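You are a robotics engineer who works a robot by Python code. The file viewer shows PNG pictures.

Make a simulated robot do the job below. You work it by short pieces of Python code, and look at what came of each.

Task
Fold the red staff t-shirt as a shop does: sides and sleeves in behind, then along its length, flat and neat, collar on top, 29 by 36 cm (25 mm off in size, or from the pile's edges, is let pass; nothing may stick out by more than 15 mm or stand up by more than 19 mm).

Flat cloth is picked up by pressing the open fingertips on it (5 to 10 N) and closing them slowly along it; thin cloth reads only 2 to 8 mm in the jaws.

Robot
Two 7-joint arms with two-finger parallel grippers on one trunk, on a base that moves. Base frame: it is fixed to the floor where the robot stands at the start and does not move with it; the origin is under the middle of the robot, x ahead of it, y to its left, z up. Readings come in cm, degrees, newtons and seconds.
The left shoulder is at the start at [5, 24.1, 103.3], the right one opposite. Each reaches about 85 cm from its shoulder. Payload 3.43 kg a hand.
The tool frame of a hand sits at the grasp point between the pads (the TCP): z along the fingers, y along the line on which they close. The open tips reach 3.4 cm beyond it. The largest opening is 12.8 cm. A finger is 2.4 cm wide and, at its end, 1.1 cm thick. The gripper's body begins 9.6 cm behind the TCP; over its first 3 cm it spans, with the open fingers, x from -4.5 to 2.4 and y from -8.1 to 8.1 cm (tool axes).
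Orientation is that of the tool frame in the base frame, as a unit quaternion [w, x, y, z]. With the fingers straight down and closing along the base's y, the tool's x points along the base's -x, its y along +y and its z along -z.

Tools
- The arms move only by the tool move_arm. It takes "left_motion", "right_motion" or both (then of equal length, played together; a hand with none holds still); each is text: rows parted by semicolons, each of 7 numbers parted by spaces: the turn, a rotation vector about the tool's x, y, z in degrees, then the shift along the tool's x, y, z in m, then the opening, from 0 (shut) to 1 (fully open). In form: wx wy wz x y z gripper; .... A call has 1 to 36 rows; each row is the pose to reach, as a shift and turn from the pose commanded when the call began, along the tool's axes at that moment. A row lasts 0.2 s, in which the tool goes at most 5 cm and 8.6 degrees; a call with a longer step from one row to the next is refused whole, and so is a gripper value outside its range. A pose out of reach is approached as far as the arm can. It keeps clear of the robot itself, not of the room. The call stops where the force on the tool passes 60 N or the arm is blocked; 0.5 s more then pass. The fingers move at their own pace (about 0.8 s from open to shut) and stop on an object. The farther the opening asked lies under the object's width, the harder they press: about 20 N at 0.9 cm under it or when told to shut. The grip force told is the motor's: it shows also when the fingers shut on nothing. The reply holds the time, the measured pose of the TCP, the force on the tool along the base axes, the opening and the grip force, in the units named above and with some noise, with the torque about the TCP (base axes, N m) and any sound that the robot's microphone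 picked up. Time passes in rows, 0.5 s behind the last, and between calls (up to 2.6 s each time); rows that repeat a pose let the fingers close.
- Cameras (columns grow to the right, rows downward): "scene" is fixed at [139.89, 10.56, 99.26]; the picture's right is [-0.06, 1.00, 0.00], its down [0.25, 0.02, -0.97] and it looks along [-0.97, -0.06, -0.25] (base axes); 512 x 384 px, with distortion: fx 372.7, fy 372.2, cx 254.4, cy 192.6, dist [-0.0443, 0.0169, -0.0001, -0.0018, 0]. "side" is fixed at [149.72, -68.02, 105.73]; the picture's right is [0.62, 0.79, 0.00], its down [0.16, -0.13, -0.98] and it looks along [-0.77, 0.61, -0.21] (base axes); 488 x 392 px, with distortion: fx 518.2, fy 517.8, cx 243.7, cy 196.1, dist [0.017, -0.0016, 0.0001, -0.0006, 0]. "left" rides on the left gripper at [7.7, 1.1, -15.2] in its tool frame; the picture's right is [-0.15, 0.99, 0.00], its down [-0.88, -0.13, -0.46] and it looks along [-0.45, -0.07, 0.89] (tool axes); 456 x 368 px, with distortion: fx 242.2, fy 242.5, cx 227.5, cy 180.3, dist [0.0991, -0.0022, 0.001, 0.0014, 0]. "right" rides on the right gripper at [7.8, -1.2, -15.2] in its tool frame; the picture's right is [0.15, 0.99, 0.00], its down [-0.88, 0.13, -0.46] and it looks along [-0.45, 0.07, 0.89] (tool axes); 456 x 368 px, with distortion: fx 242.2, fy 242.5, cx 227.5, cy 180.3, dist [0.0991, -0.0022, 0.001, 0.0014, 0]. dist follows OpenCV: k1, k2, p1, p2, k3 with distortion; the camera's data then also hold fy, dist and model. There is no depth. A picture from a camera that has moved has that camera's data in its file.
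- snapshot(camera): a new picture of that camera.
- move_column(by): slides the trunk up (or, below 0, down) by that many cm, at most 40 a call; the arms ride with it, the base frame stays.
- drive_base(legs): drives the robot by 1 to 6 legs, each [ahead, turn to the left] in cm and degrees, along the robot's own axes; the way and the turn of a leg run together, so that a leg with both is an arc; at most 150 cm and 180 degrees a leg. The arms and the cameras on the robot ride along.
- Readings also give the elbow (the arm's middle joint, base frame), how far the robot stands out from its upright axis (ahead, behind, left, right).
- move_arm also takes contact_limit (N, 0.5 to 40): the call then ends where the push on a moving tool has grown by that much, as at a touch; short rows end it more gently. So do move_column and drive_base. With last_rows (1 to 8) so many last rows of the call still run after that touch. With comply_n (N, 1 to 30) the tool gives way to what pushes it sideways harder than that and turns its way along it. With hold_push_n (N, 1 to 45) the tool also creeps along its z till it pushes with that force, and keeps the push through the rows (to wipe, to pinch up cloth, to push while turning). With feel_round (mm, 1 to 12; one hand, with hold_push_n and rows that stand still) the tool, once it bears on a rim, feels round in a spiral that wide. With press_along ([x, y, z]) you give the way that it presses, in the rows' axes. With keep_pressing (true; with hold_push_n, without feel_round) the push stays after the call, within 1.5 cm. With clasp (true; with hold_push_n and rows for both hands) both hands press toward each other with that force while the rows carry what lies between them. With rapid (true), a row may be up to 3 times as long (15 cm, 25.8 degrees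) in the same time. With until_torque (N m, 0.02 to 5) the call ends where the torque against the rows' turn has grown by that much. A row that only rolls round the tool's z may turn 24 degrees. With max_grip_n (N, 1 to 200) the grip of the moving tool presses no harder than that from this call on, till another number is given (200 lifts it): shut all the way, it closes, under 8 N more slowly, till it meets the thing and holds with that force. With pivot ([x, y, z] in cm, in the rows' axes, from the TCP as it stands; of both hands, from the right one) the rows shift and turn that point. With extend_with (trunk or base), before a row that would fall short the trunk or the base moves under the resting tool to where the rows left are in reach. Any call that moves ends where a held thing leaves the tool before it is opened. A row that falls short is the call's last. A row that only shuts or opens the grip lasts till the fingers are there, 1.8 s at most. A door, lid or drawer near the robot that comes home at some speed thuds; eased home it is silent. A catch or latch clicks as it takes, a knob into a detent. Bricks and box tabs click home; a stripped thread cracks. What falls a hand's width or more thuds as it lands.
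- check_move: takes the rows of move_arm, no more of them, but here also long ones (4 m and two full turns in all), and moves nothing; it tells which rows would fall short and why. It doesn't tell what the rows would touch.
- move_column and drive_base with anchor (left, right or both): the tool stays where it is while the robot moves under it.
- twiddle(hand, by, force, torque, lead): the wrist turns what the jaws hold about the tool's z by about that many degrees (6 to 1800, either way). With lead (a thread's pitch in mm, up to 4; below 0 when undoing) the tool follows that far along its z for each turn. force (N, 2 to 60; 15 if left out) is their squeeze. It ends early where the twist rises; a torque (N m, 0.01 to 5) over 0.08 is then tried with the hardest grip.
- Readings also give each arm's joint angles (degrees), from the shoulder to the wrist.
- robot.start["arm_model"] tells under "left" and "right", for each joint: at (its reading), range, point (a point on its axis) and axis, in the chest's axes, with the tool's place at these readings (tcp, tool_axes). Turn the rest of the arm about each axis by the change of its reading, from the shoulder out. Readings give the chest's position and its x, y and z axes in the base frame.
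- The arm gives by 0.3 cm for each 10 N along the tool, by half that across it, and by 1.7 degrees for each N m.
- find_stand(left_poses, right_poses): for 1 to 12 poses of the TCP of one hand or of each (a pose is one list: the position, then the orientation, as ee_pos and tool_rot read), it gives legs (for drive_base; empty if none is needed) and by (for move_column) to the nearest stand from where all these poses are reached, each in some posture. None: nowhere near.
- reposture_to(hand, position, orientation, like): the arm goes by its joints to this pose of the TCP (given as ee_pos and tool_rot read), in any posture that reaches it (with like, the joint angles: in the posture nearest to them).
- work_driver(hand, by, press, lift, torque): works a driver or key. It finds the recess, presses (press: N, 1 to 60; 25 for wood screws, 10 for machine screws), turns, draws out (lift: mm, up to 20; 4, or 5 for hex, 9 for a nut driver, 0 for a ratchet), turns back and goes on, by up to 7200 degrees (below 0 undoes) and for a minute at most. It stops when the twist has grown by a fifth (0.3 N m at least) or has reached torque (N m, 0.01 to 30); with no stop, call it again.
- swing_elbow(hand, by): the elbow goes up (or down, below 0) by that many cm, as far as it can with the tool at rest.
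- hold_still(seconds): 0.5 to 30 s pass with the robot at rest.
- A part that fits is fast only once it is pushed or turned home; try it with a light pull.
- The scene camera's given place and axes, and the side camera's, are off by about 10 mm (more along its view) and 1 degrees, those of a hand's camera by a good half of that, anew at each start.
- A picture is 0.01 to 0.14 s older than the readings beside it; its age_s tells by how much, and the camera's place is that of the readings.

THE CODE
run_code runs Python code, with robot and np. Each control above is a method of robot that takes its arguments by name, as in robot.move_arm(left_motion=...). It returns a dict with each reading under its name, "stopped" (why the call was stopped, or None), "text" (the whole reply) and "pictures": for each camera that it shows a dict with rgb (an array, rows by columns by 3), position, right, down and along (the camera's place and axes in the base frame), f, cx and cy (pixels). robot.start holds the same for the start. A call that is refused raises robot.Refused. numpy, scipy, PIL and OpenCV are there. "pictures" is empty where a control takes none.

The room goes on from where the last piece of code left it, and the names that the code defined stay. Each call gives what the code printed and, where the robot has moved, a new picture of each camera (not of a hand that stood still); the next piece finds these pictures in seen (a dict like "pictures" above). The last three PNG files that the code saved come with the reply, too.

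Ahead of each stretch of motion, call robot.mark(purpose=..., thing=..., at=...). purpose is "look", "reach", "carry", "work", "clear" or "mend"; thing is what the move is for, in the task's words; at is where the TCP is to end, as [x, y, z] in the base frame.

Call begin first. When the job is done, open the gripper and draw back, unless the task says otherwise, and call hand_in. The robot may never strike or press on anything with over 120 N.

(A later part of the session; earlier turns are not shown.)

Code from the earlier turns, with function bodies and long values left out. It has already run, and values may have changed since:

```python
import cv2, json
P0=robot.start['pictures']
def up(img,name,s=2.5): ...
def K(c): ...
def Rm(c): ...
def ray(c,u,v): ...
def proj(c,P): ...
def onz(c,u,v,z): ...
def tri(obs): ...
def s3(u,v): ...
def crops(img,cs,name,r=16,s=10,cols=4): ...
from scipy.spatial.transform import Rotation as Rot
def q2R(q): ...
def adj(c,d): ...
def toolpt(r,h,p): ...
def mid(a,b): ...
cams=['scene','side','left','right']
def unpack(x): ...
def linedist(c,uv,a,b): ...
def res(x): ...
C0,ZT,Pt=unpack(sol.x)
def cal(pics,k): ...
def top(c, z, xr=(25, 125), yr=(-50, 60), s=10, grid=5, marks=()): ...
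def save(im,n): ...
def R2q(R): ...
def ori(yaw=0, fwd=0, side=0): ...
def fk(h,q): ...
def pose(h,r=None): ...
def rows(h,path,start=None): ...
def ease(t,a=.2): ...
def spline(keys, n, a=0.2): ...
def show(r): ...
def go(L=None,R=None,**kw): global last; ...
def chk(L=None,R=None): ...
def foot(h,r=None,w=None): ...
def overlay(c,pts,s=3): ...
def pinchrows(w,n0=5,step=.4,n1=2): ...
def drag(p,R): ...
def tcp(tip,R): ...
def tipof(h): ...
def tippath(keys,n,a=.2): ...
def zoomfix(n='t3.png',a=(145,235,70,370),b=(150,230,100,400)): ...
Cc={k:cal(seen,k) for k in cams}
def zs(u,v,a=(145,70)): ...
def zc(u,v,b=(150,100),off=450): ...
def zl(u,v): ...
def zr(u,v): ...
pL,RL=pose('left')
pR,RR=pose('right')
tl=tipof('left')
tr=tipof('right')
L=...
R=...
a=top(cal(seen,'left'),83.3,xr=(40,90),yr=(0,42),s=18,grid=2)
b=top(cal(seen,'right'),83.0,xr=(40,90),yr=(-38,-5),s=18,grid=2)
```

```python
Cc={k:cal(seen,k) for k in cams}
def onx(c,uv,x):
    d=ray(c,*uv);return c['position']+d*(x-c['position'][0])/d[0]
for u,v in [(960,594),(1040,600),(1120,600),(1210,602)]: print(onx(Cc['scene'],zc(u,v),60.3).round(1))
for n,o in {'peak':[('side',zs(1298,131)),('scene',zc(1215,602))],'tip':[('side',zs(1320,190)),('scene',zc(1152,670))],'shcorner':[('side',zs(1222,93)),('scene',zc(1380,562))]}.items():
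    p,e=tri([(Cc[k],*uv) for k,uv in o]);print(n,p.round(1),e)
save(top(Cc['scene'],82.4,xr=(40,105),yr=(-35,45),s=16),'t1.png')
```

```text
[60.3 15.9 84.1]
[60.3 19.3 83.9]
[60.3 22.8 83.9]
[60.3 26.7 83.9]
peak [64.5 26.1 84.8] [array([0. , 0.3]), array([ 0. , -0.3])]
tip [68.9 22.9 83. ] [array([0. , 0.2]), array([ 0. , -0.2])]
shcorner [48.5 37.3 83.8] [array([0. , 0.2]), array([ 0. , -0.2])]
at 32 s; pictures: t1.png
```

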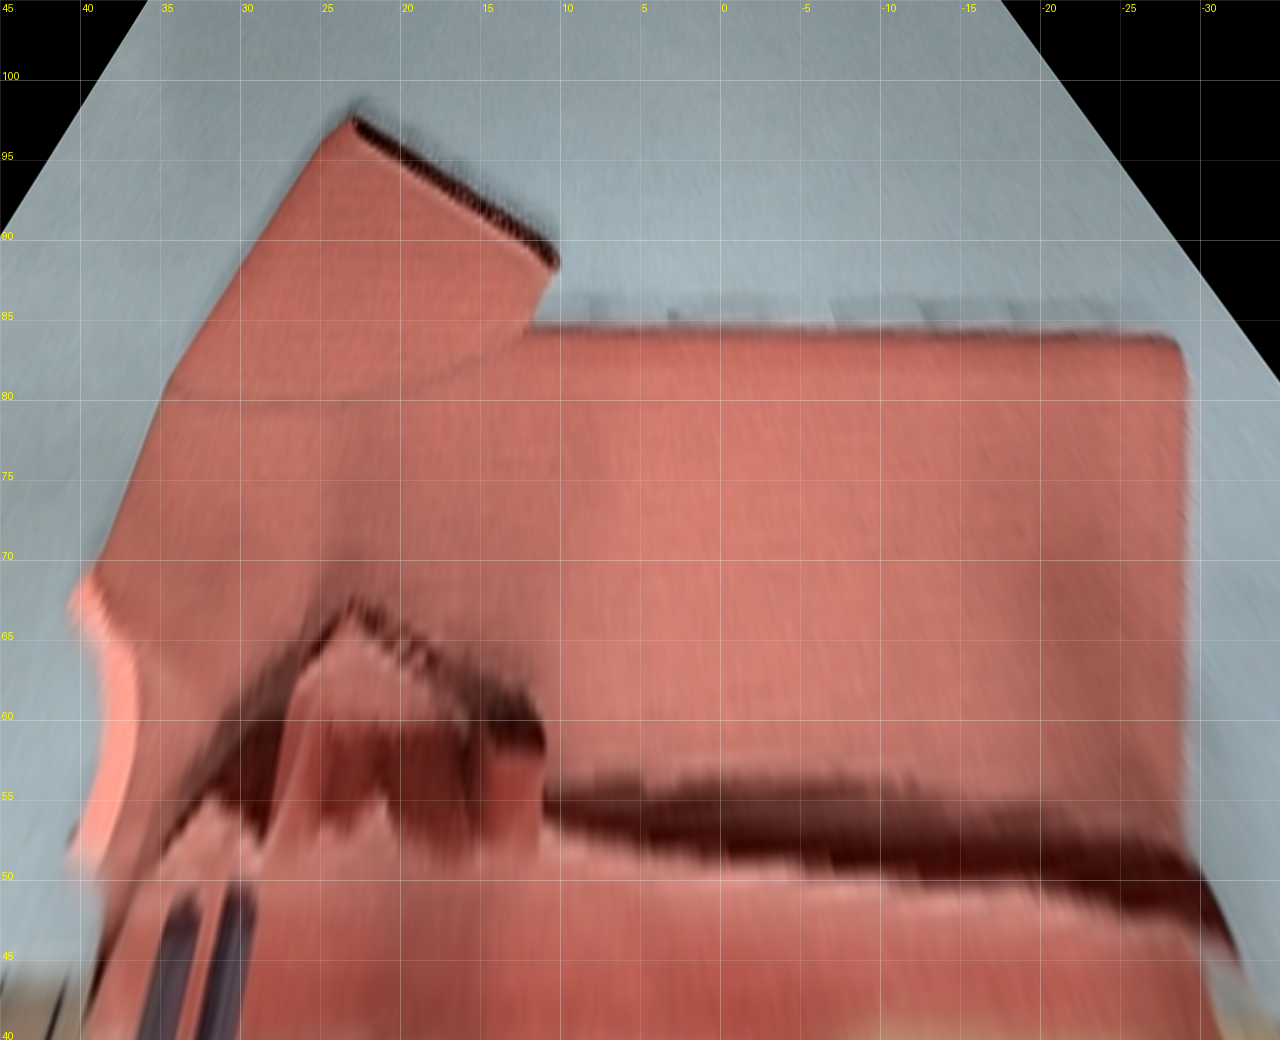

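```python
pL,RL=pose('left');tl=tipof('left')
L=tippath([(0,tl,RL,1.5),(.25,(59.5,22.5,86.8),ori(148,3),1.5),(.4,(57,21.3,83.4),ori(148,0),1.5),(.65,(63.5,24.6,83.15),ori(148,5),1.5),(.88,(68.5,28.3,83.1),ori(148,13),1.5),(1,(70.5,28.5,86.5),ori(147,20),3.4)],22,.1)
chk(L)
robot.mark(purpose='work',thing='red staff t-shirt: smooth the folded sleeve',at=list(L[-1][0]))
r=go(L)
now={k:robot.snapshot(camera=k)['pictures'][k] for k in('scene','side')}
def zoomfix(P=None,n='t3.png',a=(145,235,70,370),b=(150,230,100,400)):
    P=P or seen
    save(np.vstack([cv2.resize(P['side']['rgb'][a[0]:a[1],a[2]:a[3]],None,fx=5,fy=5,interpolation=cv2.INTER_CUBIC),cv2.resize(P['scene']['rgb'][b[0]:b[1],b[2]:b[3]],None,fx=5,fy=5,interpolation=cv2.INTER_CUBIC)]),n)
zoomfix(now)
```

```text
every row is in reach
t 36.3 stopped None
left [69.3, 28.52, 89.64] z [ 0.34  0.   -0.94] F [0.1, -1.3, 0.2] w 3.23 gf 0.0 q [111.2, 25.5, -121.6, 49.6, -68.1, 67.7, -13.2] el [32.1, 35.9, 112.7]
right [59.49, -26.71, 89.83] z [-0.01  0.   -1.  ] F [-0.1, -1.3, 0.2] w 3.83 gf 0.0 q [113.4, 27.5, -118.8, 56.2, -62.9, 88.2, -67.1] el [31.4, -36.9, 113.7]
chest [0.01, 0.0, 103.29] base [0.22, 0.06, 0.1]
  > left joints allow a turn about the tool's z of: [160.0, -190.0]
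at 36 s; pictures: scene, left, side, t3.png
```

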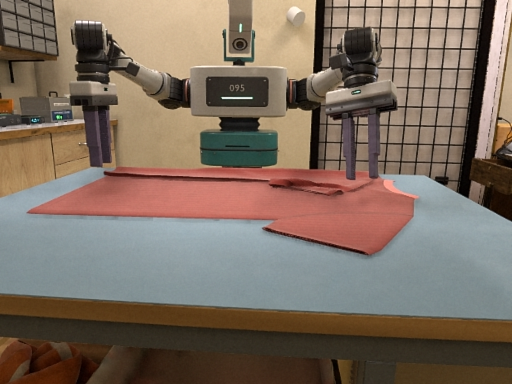

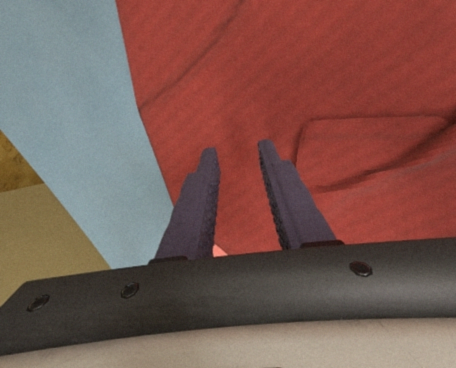

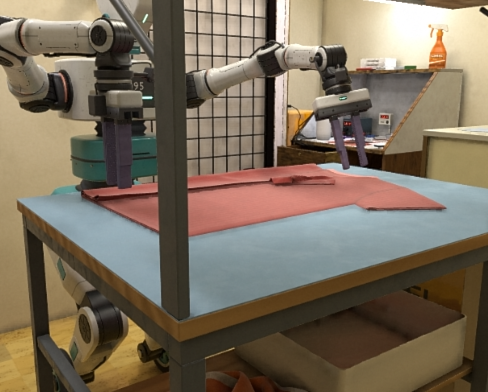

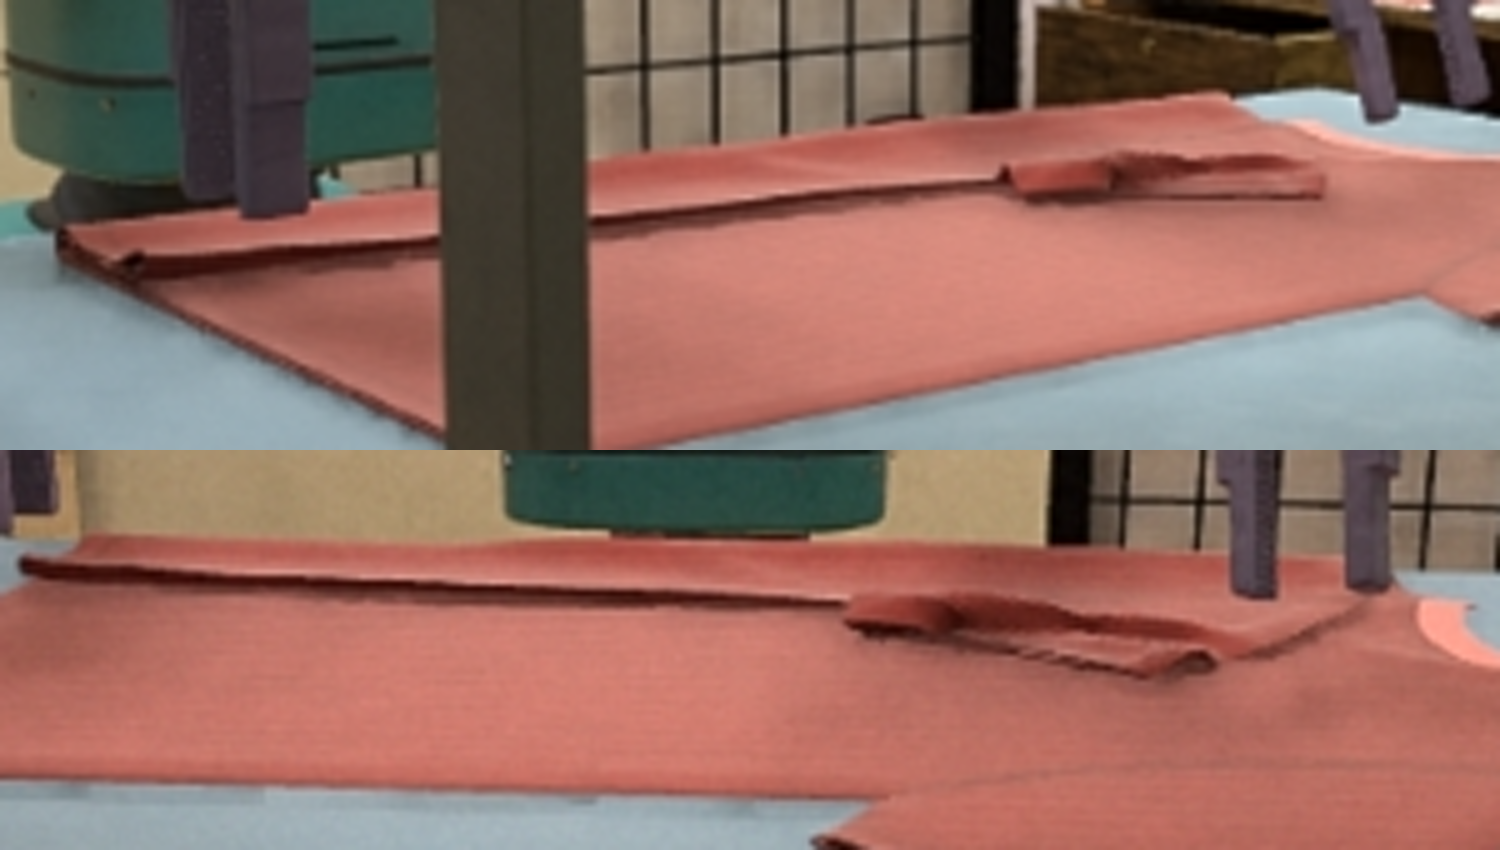

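```python
robot.mark(purpose='reach',thing='red staff t-shirt: far sleeve and far hem corner',at=[93,25,86])
last=robot.drive_base(legs=[[20.3,0]]);show(last)
```

```text
t 38.2 stopped None
left [90.01, 28.25, 89.68] z [ 0.34  0.   -0.94] F [-0.5, -0.4, 0.7] w 3.23 gf 0.0 q [111.2, 25.4, -121.6, 49.5, -68.0, 67.8, -13.3] el [52.9, 35.8, 112.7]
right [80.02, -26.88, 89.83] z [-0.01  0.   -1.  ] F [-0.3, -1.5, 0.3] w 3.83 gf 0.1 q [113.5, 27.6, -118.8, 56.6, -63.0, 88.0, -66.9] el [51.8, -37.0, 113.7]
chest [20.61, -0.02, 103.29] base [20.73, 0.14, -0.1]
at 38 s; pictures: scene, right, left, side
```

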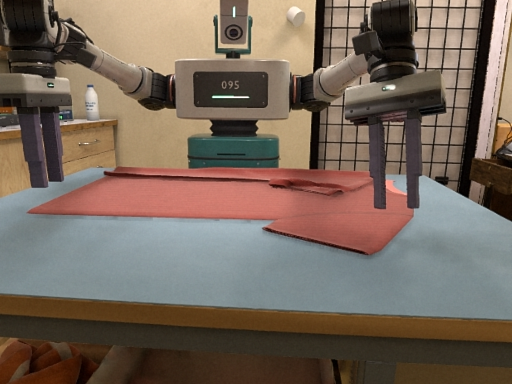

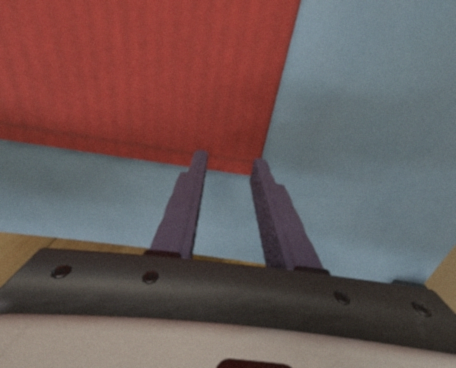

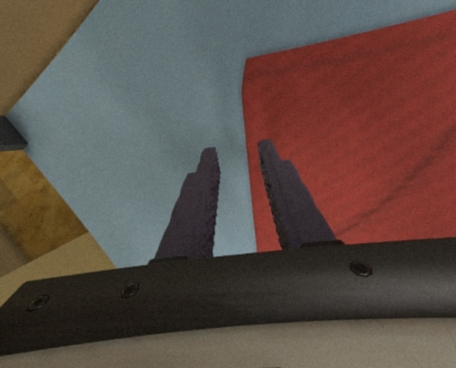

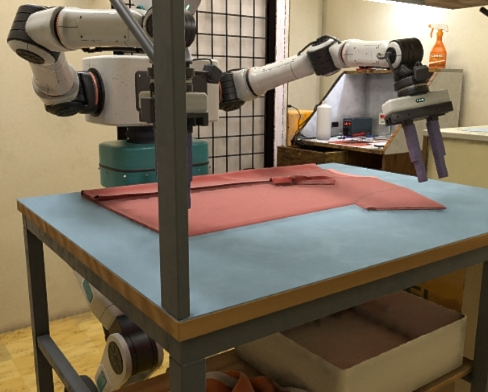

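```python
a=top(cal(seen,'left'),82.5,xr=(72,104),yr=(6,40),s=22,grid=2,marks=foot('left'))
b=top(cal(seen,'right'),82.5,xr=(72,104),yr=(-38,-10),s=22,grid=2,marks=foot('right'))
save(np.hstack([a,b]),'t1.png')
S2=dict(seen);R2=last
for k in('scene','side'):
    print(k,proj(cal(seen,k),[toolpt(last,h,[0,s*(last[h+'_gripper_width']/2+.55),3.4]) for h in('left','right') for s in(-1,1)]).round(1))
save(np.hstack([overlay(cal(seen,'scene'),foot('left')+foot('right'))[450:750,0:400],overlay(cal(seen,'scene'),foot('left')+foot('right'))[450:750,1000:1400],overlay(cal(seen,'side'),foot('left')+foot('right'))[400:700,1100:1450]]),'t2.png')
```

```text
scene [[414.1 207.4]
 [381.1 208.3]
 [ 54.1 180.7]
 [ 37.3 187. ]]
side [[443.1 177.5]
 [423.2 181.7]
 [166.3 203.7]
 [182.3 209.6]]
at 38 s; pictures: t1.png, t2.png
```

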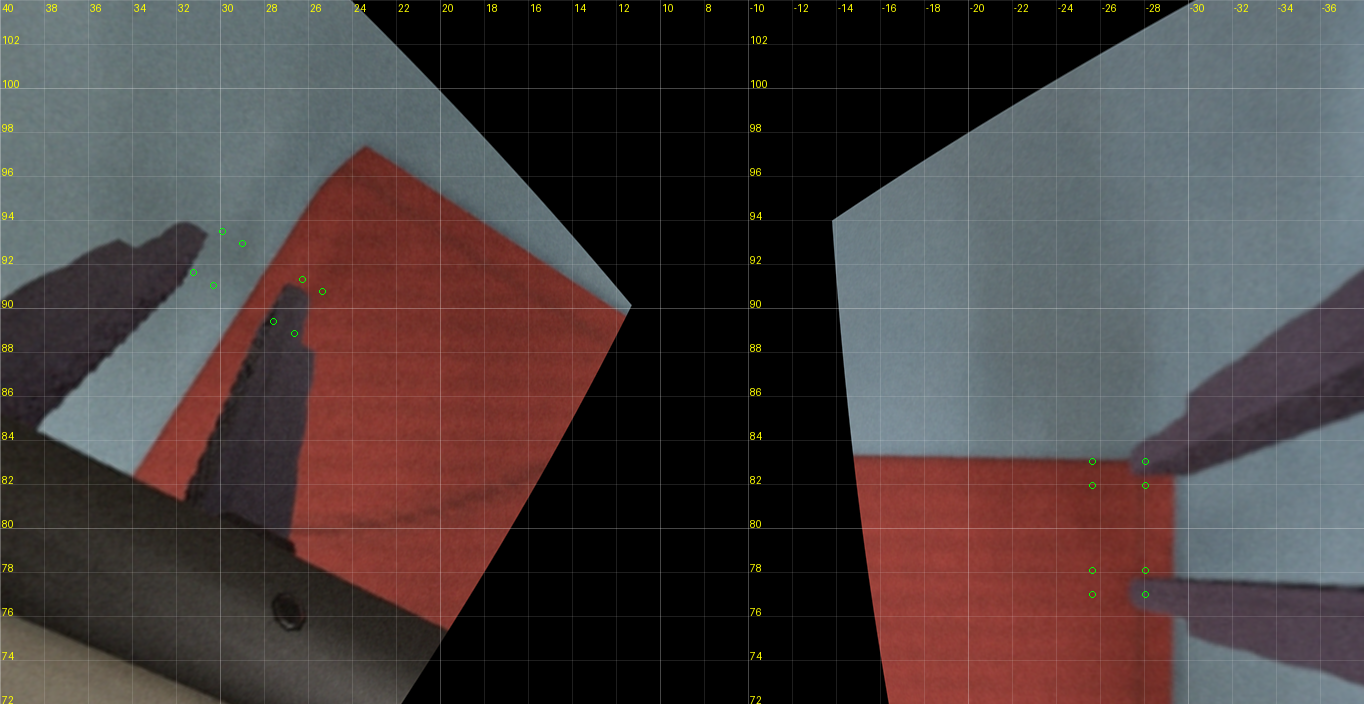

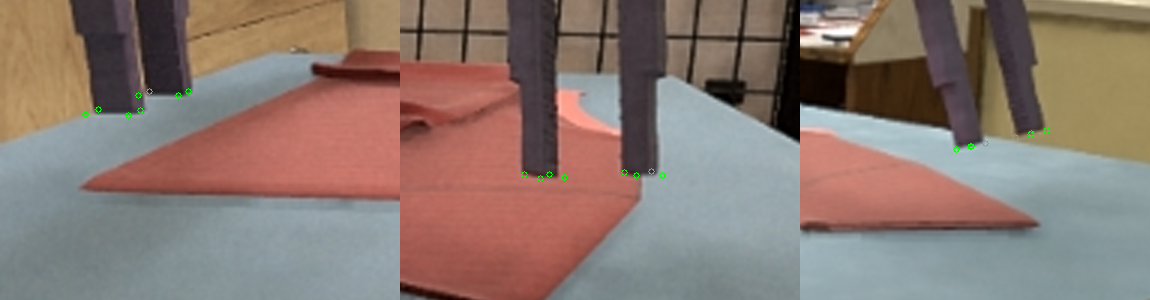

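```python
def lean(R,d,t):
    d=np.array(d,float);d/=np.linalg.norm(d)
    ax=np.cross([0,0,-1.],d)
    return Rot.from_rotvec(ax*np.radians(t)).as_matrix()@R
eF=np.array([.835,-.55,0]);nF=np.array([-.55,-.835,0])
RLg=lean(ori(146.6),eF,26);RRg=ori(-91)
print(RLg[:,2],RLg[:,1])
tL=np.array([95.3,25.45,0])+2.4*nF+[0,0,83.2]
tR=np.array([80.95,-27.3,82.65])
pL,RL=pose('left');pR,RR=pose('right')
L=tippath([(0,tipof('left'),RL,3.3),(.6,tL+[-.6,.4,1.5],RLg,3.5),(1,tL,RLg,3.5)],9)
R=tippath([(0,tipof('right'),RR,3.8),(.6,tR+[0,0,1.5],RRg,3.5),(1,tR,RRg,3.5)],9)
chk(L,R)
```

```text
[ 0.36609025 -0.24113729 -0.89879405] [-5.50439735e-01 -8.34874873e-01 -2.12680097e-04]
every row is in reach
at 38 s; pictures: scene, side
```

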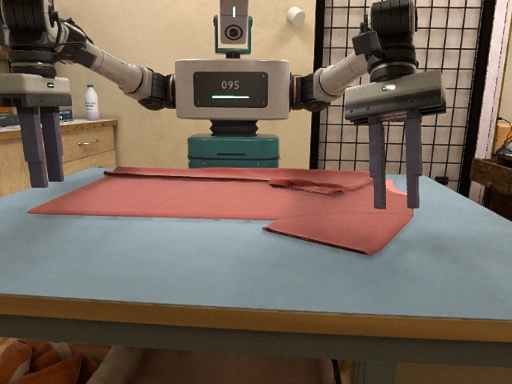

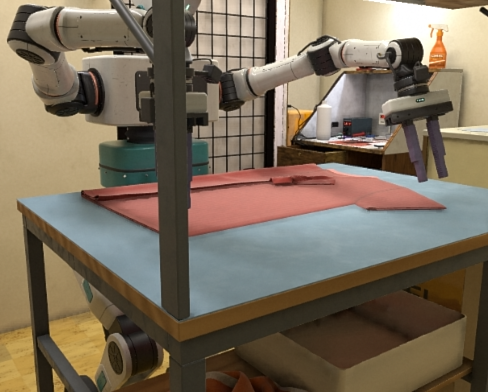

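```python
robot.mark(purpose='reach',thing='red staff t-shirt: far sleeve and far hem corner',at=list(L[-1][0]))
go(L,R)
def pinchrows(w,sy=0,n0=4,step=.4,n1=2,wend=.5):
    ws=[w]*n0+list(np.arange(w-step,0.39,-step))+[0]*(1+n1)
    return '; '.join(f'0 0 0 0 {sy*(w-max(x,wend))/100:.5f} 0 {x/12.8:.4f}' for x in ws)
robot.mark(purpose='work',thing='red staff t-shirt: pinch up far sleeve and far hem corner',at=list(L[-1][0]))
last=robot.move_arm(left_motion=pinchrows(3.5,.35),right_motion=pinchrows(3.5,-.35),hold_push_n=7);show(last)
```

```text
t 40.4 stopped None
left [92.79, 24.26, 86.28] z [ 0.37 -0.24 -0.9 ] F [-1.4, -0.3, 0.2] w 3.53 gf 0.0 q [101.4, 24.0, -112.5, 39.4, -59.9, 62.6, -23.2] el [54.4, 34.9, 108.3]
right [81.0, -27.33, 86.06] z [ 0.  0. -1.] F [0.9, 0.0, 1.4] w 3.53 gf 0.0 q [109.4, 27.6, -119.1, 55.6, -64.4, 84.1, -67.2] el [52.5, -37.0, 111.8]
chest [20.65, -0.02, 103.29] base [21.02, 0.2, -0.2]
  > left joints allow a turn about the tool's z of: [150.0, -200.0]
  > right joints allow a turn about the tool's z of: [240.0, -100.0]
t 48.2 stopped None
left [92.54, 23.2, 85.87] z [ 0.38 -0.24 -0.9 ] F [-1.0, 2.9, 7.3] w 0.33 gf 15.2 q [101.5, 24.1, -112.8, 42.1, -61.0, 60.9, -20.4] el [54.4, 35.0, 108.3]
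right [79.99, -27.25, 85.63] z [ 0.01  0.   -1.  ] F [4.0, -1.9, 6.4] w 0.73 gf 2.8 q [110.3, 29.8, -119.4, 60.7, -65.5, 82.4, -64.2] el [51.9, -38.1, 112.0]
chest [20.54, 0.0, 103.29] base [21.02, 0.2, -0.2]
  > left joints allow a turn about the tool's z of: [150.0, -200.0]
  > right joints allow a turn about the tool's z of: [240.0, -110.0]
at 48 s; pictures: scene, right, left, side
```

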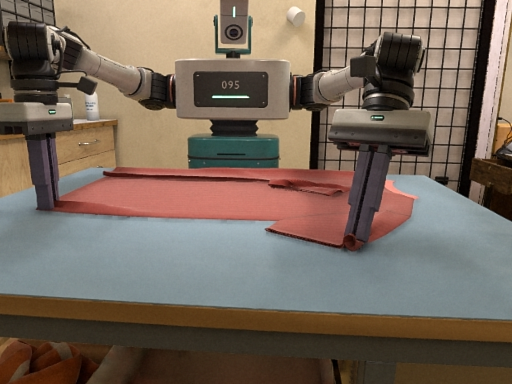

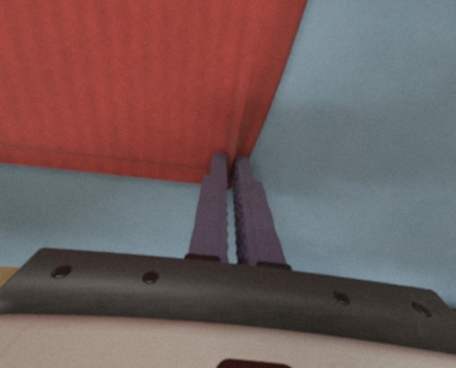

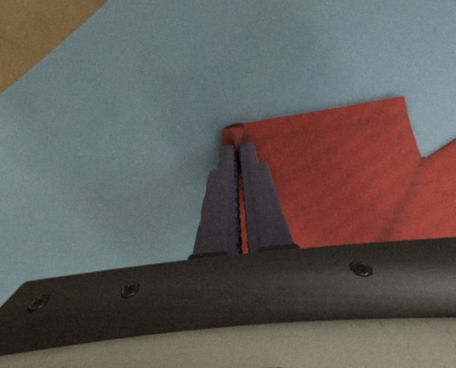

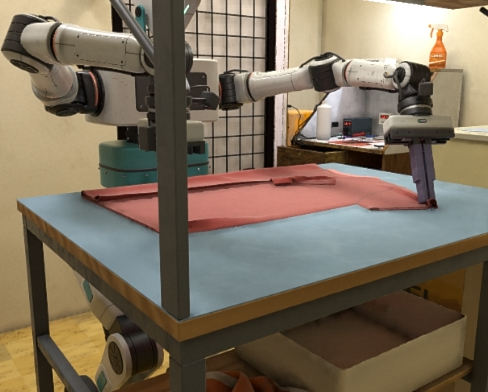

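```python
pL,RL=pose('left');pR,RR=pose('right')
print(tipof('left'),tipof('right'))
def oriE(yaw,le,lo=0):
    # lean le along the ridge (tool x), then lo about the ridge
    R=ori(yaw);e=R[:,0].copy();y=R[:,1].copy()
    R=lean(R,e,le)
    return lean(R,y,lo) if lo else R
print(oriE(33,20,25)[:,2],ori(33)[:,1])
L=tippath([(0,tipof('left'),RL,0),(.08,(93.2,22.4,85.6),oriE(143,28),0),(.27,(87,22.5,94.5),oriE(120,34,-3),0),(.5,(75.3,22.8,98.7),oriE(90,38,-10),0),(.75,(63.5,23.1,94.5),oriE(60,30,-18),0),(1,(57.0,23.4,84.6),oriE(33,20,-25),0)],30)
R=tippath([(0,tipof('right'),RR,0),(.08,(79.7,-27.25,83.6),RR,0),(.27,(77.8,-27.25,86.4),ori(-91,4),0),(.5,(74,-27.2,88.0),ori(-91,12),0),(.75,(70.6,-27.1,86.9),ori(-91,22),0),(1,(68.3,-27.0,83.9),ori(-91,32),0)],30)
print(L[-1][1][:,2])
chk(L,R)
```

```text
[93.81740837 22.3897283  82.8250554 ] [ 80.03332306 -27.24562009  82.23027885]
[-0.50313542  0.14678478 -0.85165074] [-0.54463904  0.83867057  0.        ]
[-0.07054904 -0.51933982 -0.85165074]
every row is in reach
at 48 s; pictures: scene, side
```

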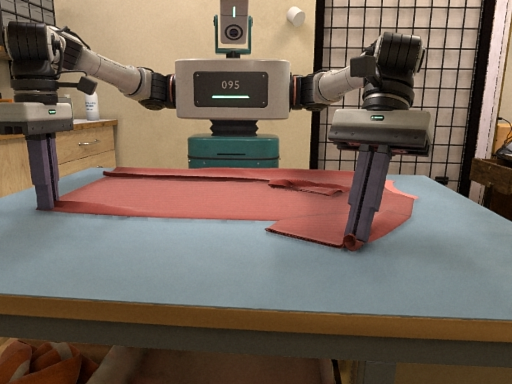

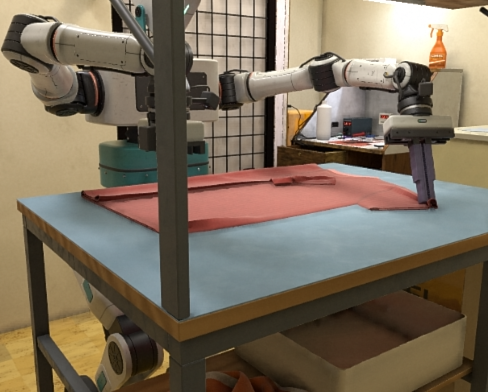

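```python
c=C0['side']
def ony(c,uv,y):
    d=ray(c,*uv);return c['position']+d*(y-c['position'][1])/d[1]
save(np.hstack([cv2.resize(P0['side']['rgb'][0:90,330:488],None,fx=6,fy=6,interpolation=cv2.INTER_CUBIC),cv2.resize(P0['side']['rgb'][0:90,95:190],None,fx=6,fy=6,interpolation=cv2.INTER_CUBIC)]),'t1.png')
for uv in [(1090,0),(1250,12),(1385,27),(1460,15),(1445,25),(1462,42)]: print(uv,ony(c,s3(*uv),49.5).round(1))
for uv in [(345,0),(460,180)]: print(uv,ony(c,s3(*uv),-41).round(1))
for p,Rr,g in L[::2]: print((p-23.6*Rr[:,2]).round(1),end=' ')
```

```text
(1090, 0) [ 52.7  49.5 128. ]
(1250, 12) [ 69.5  49.5 125.1]
(1385, 27) [ 81.5  49.5 122.7]
(1460, 15) [ 87.3  49.5 123. ]
(1445, 25) [ 86.3  49.5 122.4]
(1462, 42) [ 87.7  49.5 121. ]
(345, 0) [ 91.9 -41.  114.8]
(460, 180) [100.4 -41.  108. ]
[ 83.7  28.9 107.1] [ 83.5  29.3 107.9] [ 83.   30.2 109.7] [ 81.4  32.4 113.1] [ 79.   34.5 116.4] [ 76.7  36.4 118.1] [ 74.   38.1 119.4] [ 71.6  39.4 119.7] [ 68.8  39.3 119.4] [ 66.1  39.  118.2] [ 64.   38.4 116.7] [ 61.9  38.1 114.5] [ 60.2  37.8 111.5] [ 59.3  37.6 109.1] [ 58.9  37.4 107.8]
at 48 s; pictures: t1.png
```

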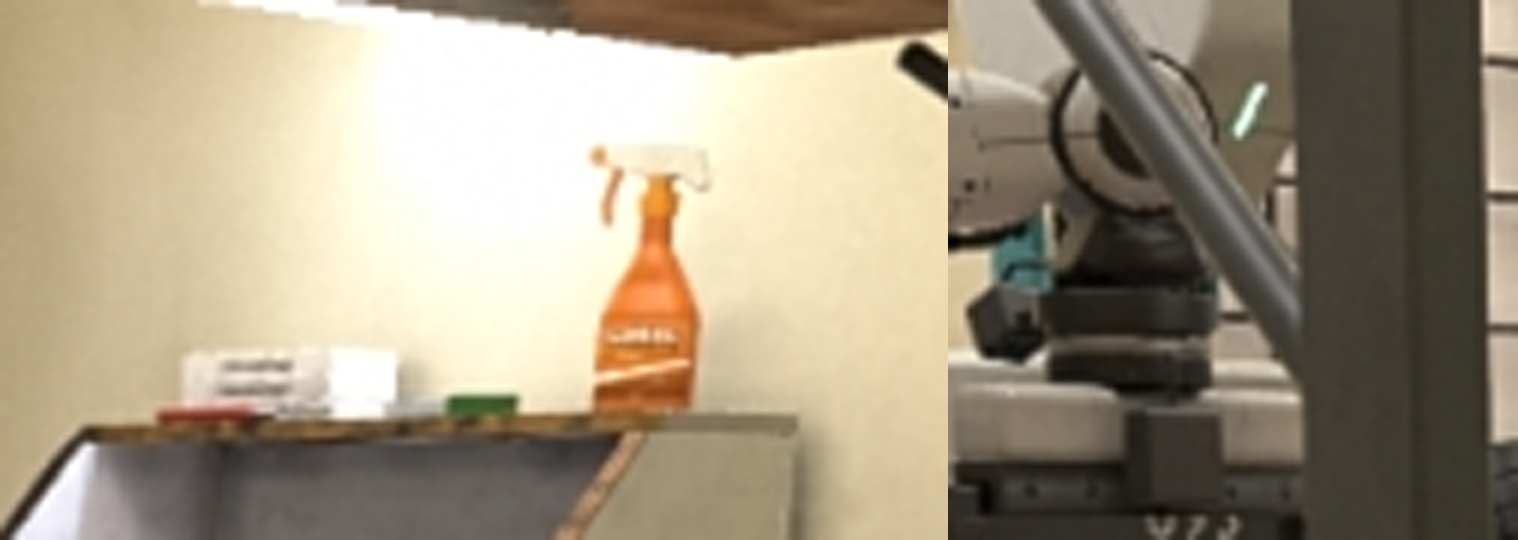

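```python
def z6(u,v): return (330+(u+.5)/6-.5,(v+.5)/6-.5)
for yy in(46,50):
    p=ony(c,z6(740,56),yy);print('corner',p.round(1))
    for uv in [(200,0),(400,18),(580,32),(940,30)]: print('  ',uv,onz(c,*z6(*uv),p[2]).round(1))
def shelfclear(p):
    # distance to slab x>=edge(y), z>=121 (lamp allowed for)
    ex=81.2+0.0446*(p[1]-50);dx=max(ex-p[0],0);dz=max(121-p[2],0);return np.hypot(dx,dz)
def clear(path,h):
    out=[]
    for p,R,g in path:
        cam=p+R@np.array([7.7,1.1 if h=='left' else -1.1,-15.2])
        out.append(min(shelfclear(p-23.6*R[:,2])-5.5,shelfclear(cam)-3.5,*[shelfclear(p+R@np.array([a,b,-12.5]))-1 for a in(-4.5,2.4) for b in(-8,8)]))
    return np.round(out,1)
print(clear(L,'left'))
L=tippath([(0,tipof('left'),RL,0),(.08,(92.8,22.4,85.2),oriE(143,30),0),(.27,(85.5,22.5,92),oriE(120,46,-2),0),(.5,(75.0,22.8,97.6),oriE(90,54,-6),0),(.75,(63.5,23.1,94),oriE(60,38,-16),0),(1,(57.0,23.4,84.6),oriE(33,20,-25),0)],32)
R=tippath([(0,tipof('right'),RR,0),(.08,(79.7,-27.25,83.6),RR,0),(.27,(77.5,-27.25,86.0),ori(-91,6),0),(.5,(74,-27.2,87.8),ori(-91,15),0),(.75,(70.6,-27.1,86.8),ori(-91,24),0),(1,(68.3,-27.0,83.9),ori(-91,32),0)],32)
print(clear(L,'left'));print(clear(R,'right'))
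for p,Rr,g in L[::2]: print((p-23.6*Rr[:,2]).round(1),end=' ')
chk(L,R)
```

```text
corner [ 81.5  46.  122.4]
   (200, 0) [ 77.1  19.9 122.4]
   (400, 18) [ 79.   28.4 122.4]
   (580, 32) [ 81.2  36.  122.4]
   (940, 30) [ 89.5  45.4 122.4]
corner [ 79.1  50.  123. ]
   (200, 0) [ 74.6  23.  123. ]
   (400, 18) [ 76.5  31.8 123. ]
   (580, 32) [ 78.7  39.7 123. ]
   (940, 30) [ 87.4  49.3 123. ]
[ 8.4  8.1  7.6  6.9  5.8  4.3  2.4  0.6 -0.6 -0.9 -0.6  0.2  1.4  2.6
  3.7  5.1  6.5  8.   9.4 10.7 11.7 13.  14.4 15.8 17.1 18.1 19.  19.6
 19.9 20. ]
[ 8.4  8.3  8.   7.6  7.   6.5  6.   5.7  5.7  6.1  5.8  5.5  5.2  5.
  5.   5.3  5.5  6.1  6.9  7.9  8.8  9.7 10.8 12.3 13.8 15.4 16.8 18.
 18.9 19.5 19.9 20. ]
[ 6.2  6.   5.8  5.4  5.   4.5  4.   3.5  3.3  3.2  3.4  3.8  4.5  5.3
  6.3  7.4  8.5  9.7 10.9 12.1 13.3 14.5 15.6 16.7 17.9 18.9 19.6 20.2
 20.7 21.  21.2 21.3]
[ 83.6  28.9 107.1] [ 83.2  29.4 107.5] [ 82.1  30.4 108.5] [ 79.7  33.7 109.5] [ 76.6  37.2 110.5] [ 74.8  40.1 111.4] [ 74.   42.4 112.8] [ 73.5  44.  113.6] [ 72.4  44.2 114. ] [ 70.3  43.1 114.5] [ 68.   41.6 114.6] [ 65.9  40.1 114.2] [ 63.3  39.2 112.6] [ 61.   38.3 110.5] [ 59.6  37.7 108.7] [ 59.   37.5 107.7] every row is in reach
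at 48 s; pictures: scene, side
```

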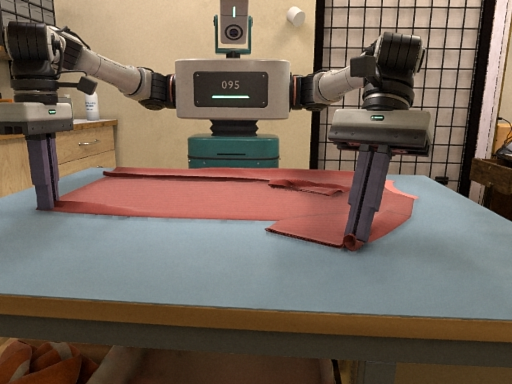

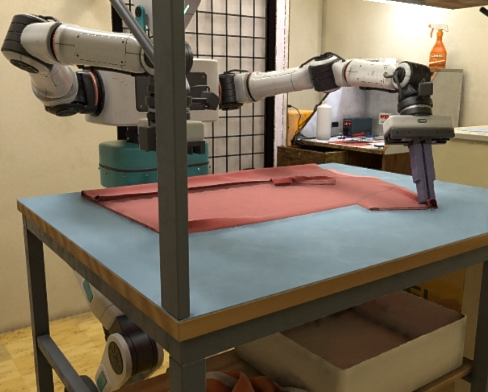

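```python
robot.mark(purpose='work',thing='red staff t-shirt: fold far side and sleeve in',at=list(L[-1][0]))
r=go(L,R)
```

```text
t 55.1 stopped None
left [57.3, 25.19, 87.27] z [-0.08 -0.52 -0.85] F [-0.1, -0.2, 0.6] w 0.33 gf 14.2 q [96.0, 77.9, -89.1, 114.6, -57.7, 80.4, -115.5] el [34.2, 54.0, 104.2]
right [66.5, -27.05, 86.34] z [ 0.52  0.   -0.85] F [1.2, -1.0, -0.9] w 0.46 gf 20.0 q [126.8, 65.9, -124.2, 131.0, -108.5, 66.3, -21.0] el [37.5, -51.8, 110.9]
chest [20.65, -0.02, 103.31] base [21.02, 0.2, -0.2]
  > left joints allow a turn about the tool's z of: [50.0, -290.0]
  > right joints allow a turn about the tool's z of: [190.0, -150.0]
at 55 s; pictures: scene, right, left, side
```

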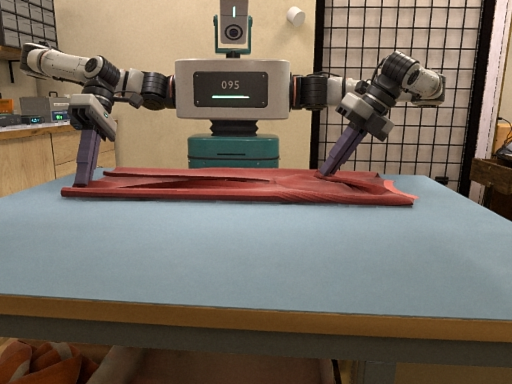

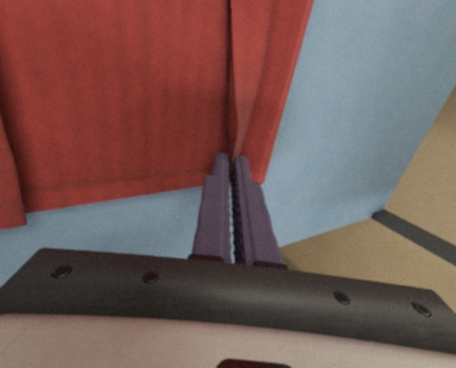

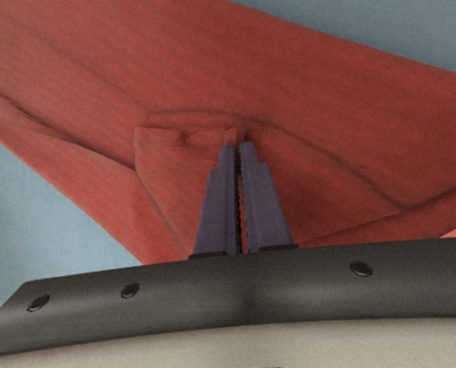

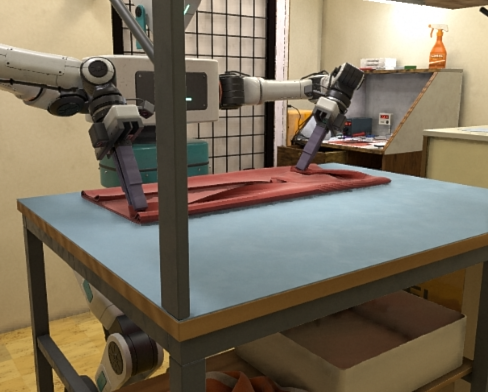

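```python
a=top(cal(seen,'left'),83.0,xr=(38,82),yr=(-12,42),s=17,grid=2)
b=top(cal(seen,'right'),83.0,xr=(38,82),yr=(-36,-4),s=17,grid=2)
save(np.hstack([a,b]),'t1.png')
save(np.vstack([cv2.resize(seen['side']['rgb'][150:235,70:400],None,fx=4.5,fy=4.5,interpolation=cv2.INTER_CUBIC),cv2.resize(seen['scene']['rgb'][155:220,50:425],(1485,257),interpolation=cv2.INTER_CUBIC)]),'t3.png')
save(np.vstack([top(cal(seen,k),82.3,xr=(60,85),yr=(-35,45),s=16) for k in('scene','side')]),'t2.png')
```

```text
at 55 s; pictures: t1.png, t3.png, t2.png
```

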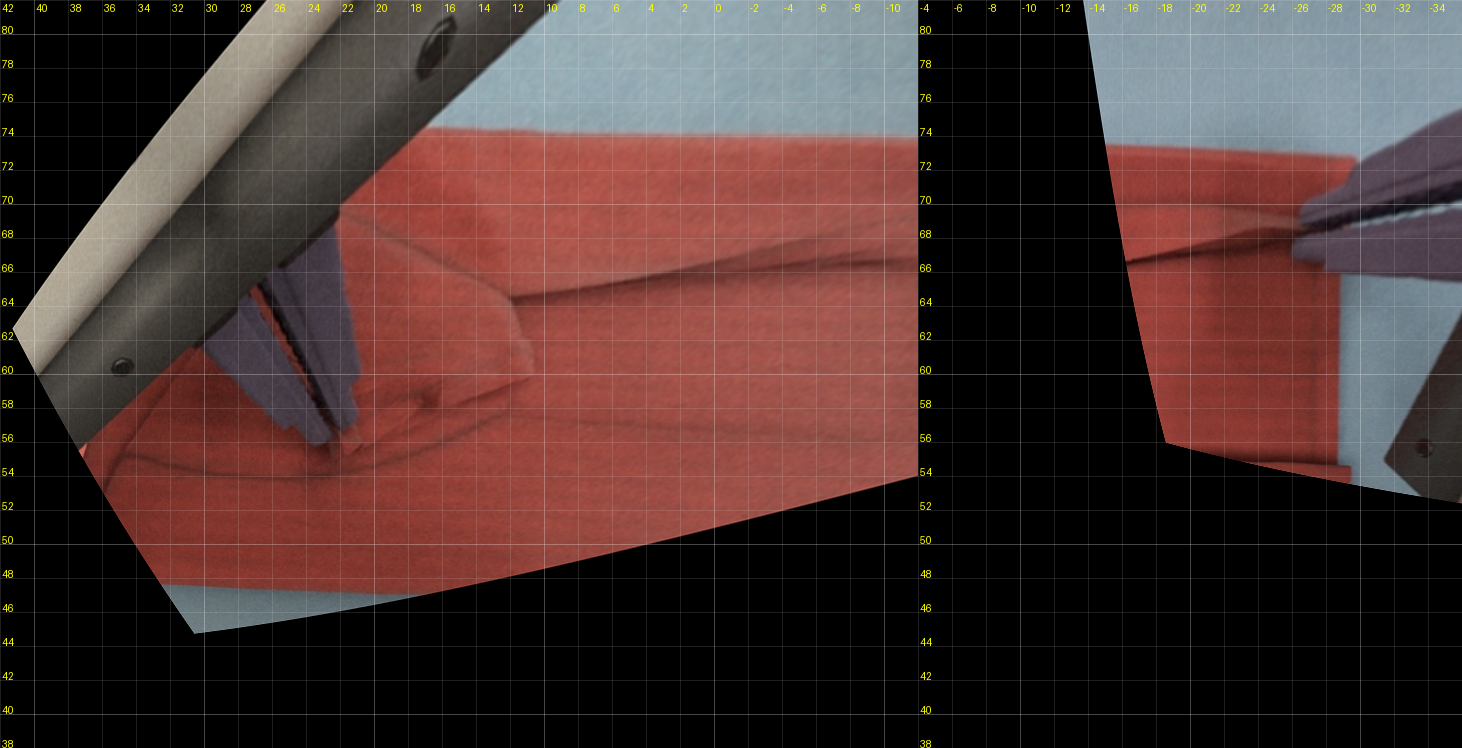

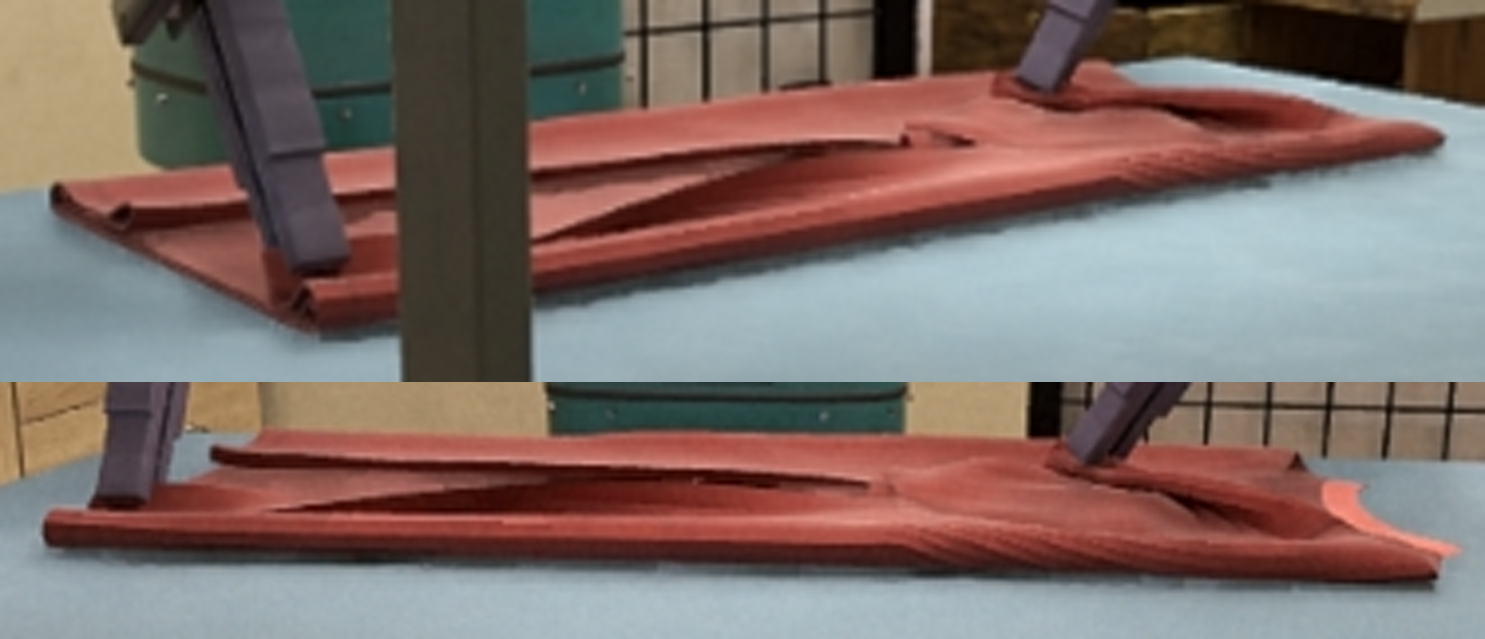

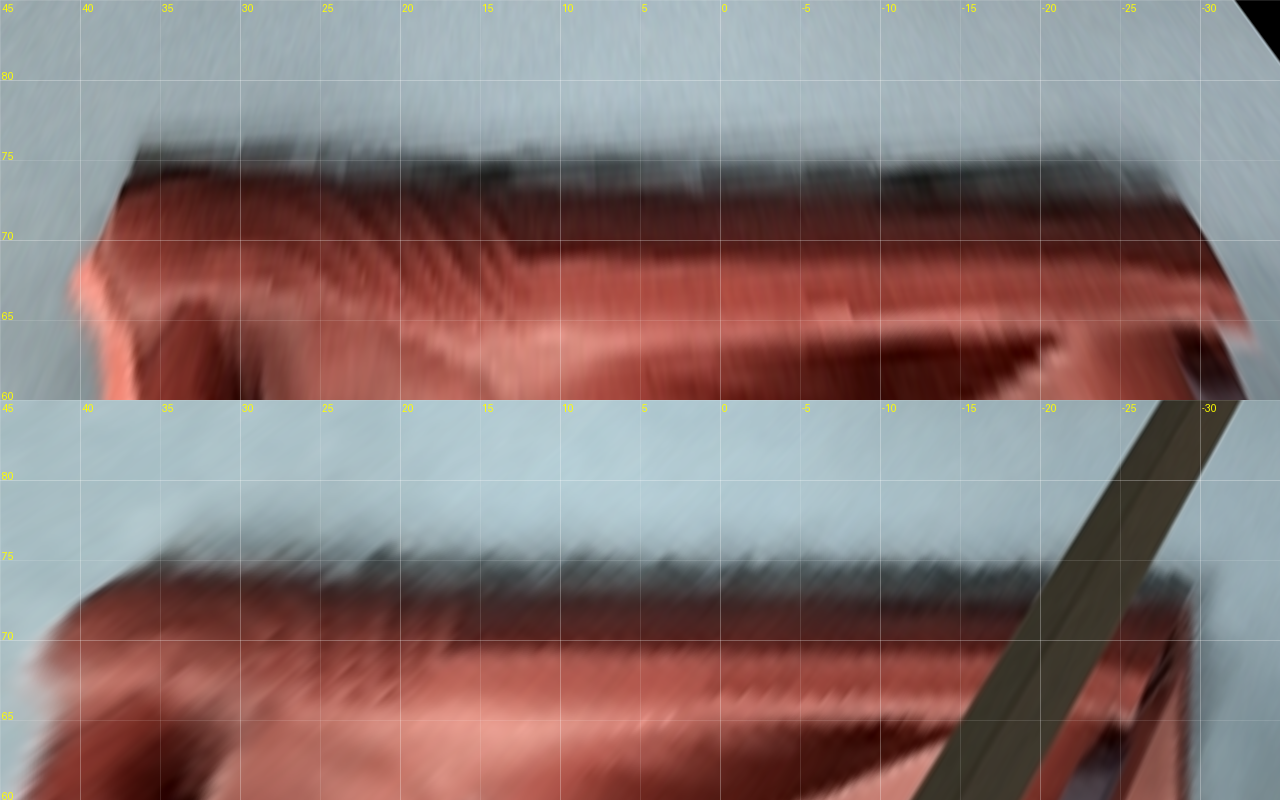

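```python
pL,RL=pose('left');pR,RR=pose('right')
L1=tippath([(0,tipof('left'),RL,0),(.5,(64.5,23.2,93),oriE(55,34,-15),0),(1,(74.5,23.0,96.8),oriE(80,50,-8),0)],12,.25)
R1=tippath([(0,tipof('right'),RR,0),(.5,(71,-27.1,86.2),ori(-91,26),0),(1,(74.3,-27.1,87.0),ori(-91,20),0)],12,.25)
L2=tippath([(0,(74.5,23.0,96.8),oriE(80,50,-8),0),(.5,(65.5,23.3,92.5),oriE(55,34,-15),0),(1,(59.8,23.8,84.6),oriE(33,20,-25),0)],14,.25)
R2=tippath([(0,(74.3,-27.1,87.0),ori(-91,20),0),(.5,(71.8,-27.05,86.2),ori(-91,26),0),(1,(69.9,-27.0,84.0),ori(-91,32),0)],14,.25)
L=L1+L2;R=R1+R2
print(clear(L,'left').min(),clear(R,'right').min())
robot.mark(purpose='mend',thing='red staff t-shirt: lay the far side a little wider',at=list(L[-1][0]))
r=go(L,R)
```

```text
3.2 9.9
t 61.0 stopped None
left [60.03, 25.57, 87.46] z [-0.07 -0.52 -0.85] F [0.6, -1.4, 0.2] w 0.33 gf 14.7 q [94.3, 74.2, -87.2, 109.0, -58.7, 81.4, -116.9] el [36.1, 53.3, 104.2]
right [68.09, -27.02, 86.86] z [ 0.53 -0.   -0.85] F [0.8, -3.6, -1.6] w 0.46 gf 19.8 q [126.0, 63.8, -123.4, 127.9, -107.8, 65.7, -21.7] el [38.4, -51.3, 111.4]
chest [20.66, -0.02, 103.37] base [21.02, 0.2, -0.2]
  > left joints allow a turn about the tool's z of: [50.0, -290.0]
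  > right joints allow a turn about the tool's z of: [190.0, -150.0]
at 61 s; pictures: scene, right, left, side
```

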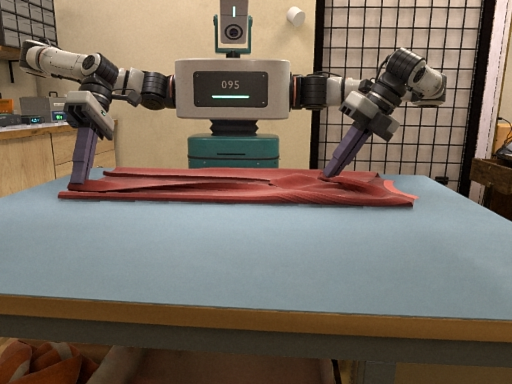

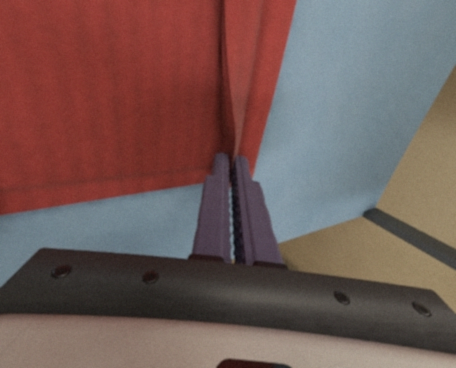

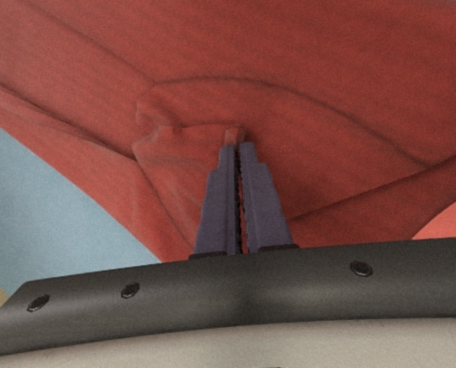

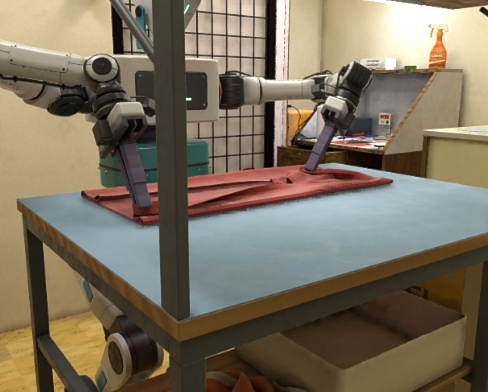

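```python
a=top(cal(seen,'left'),83.0,xr=(38,82),yr=(-12,42),s=17,grid=2)
b=top(cal(seen,'right'),83.0,xr=(38,82),yr=(-36,-4),s=17,grid=2)
save(np.hstack([a,b]),'t1.png')
def wide(P=None,n='t3.png'):
    P=P or seen
    save(np.vstack([cv2.resize(P['side']['rgb'][150:235,70:400],None,fx=4.5,fy=4.5,interpolation=cv2.INTER_CUBIC),cv2.resize(P['scene']['rgb'][155:220,50:425],(1485,257),interpolation=cv2.INTER_CUBIC)]),n)
wide()
save(np.vstack([top(cal(seen,k),82.3,xr=(60,85),yr=(-35,45),s=16) for k in('scene','side')]),'t2.png')
```

```text
at 61 s; pictures: t1.png, t3.png, t2.png
```

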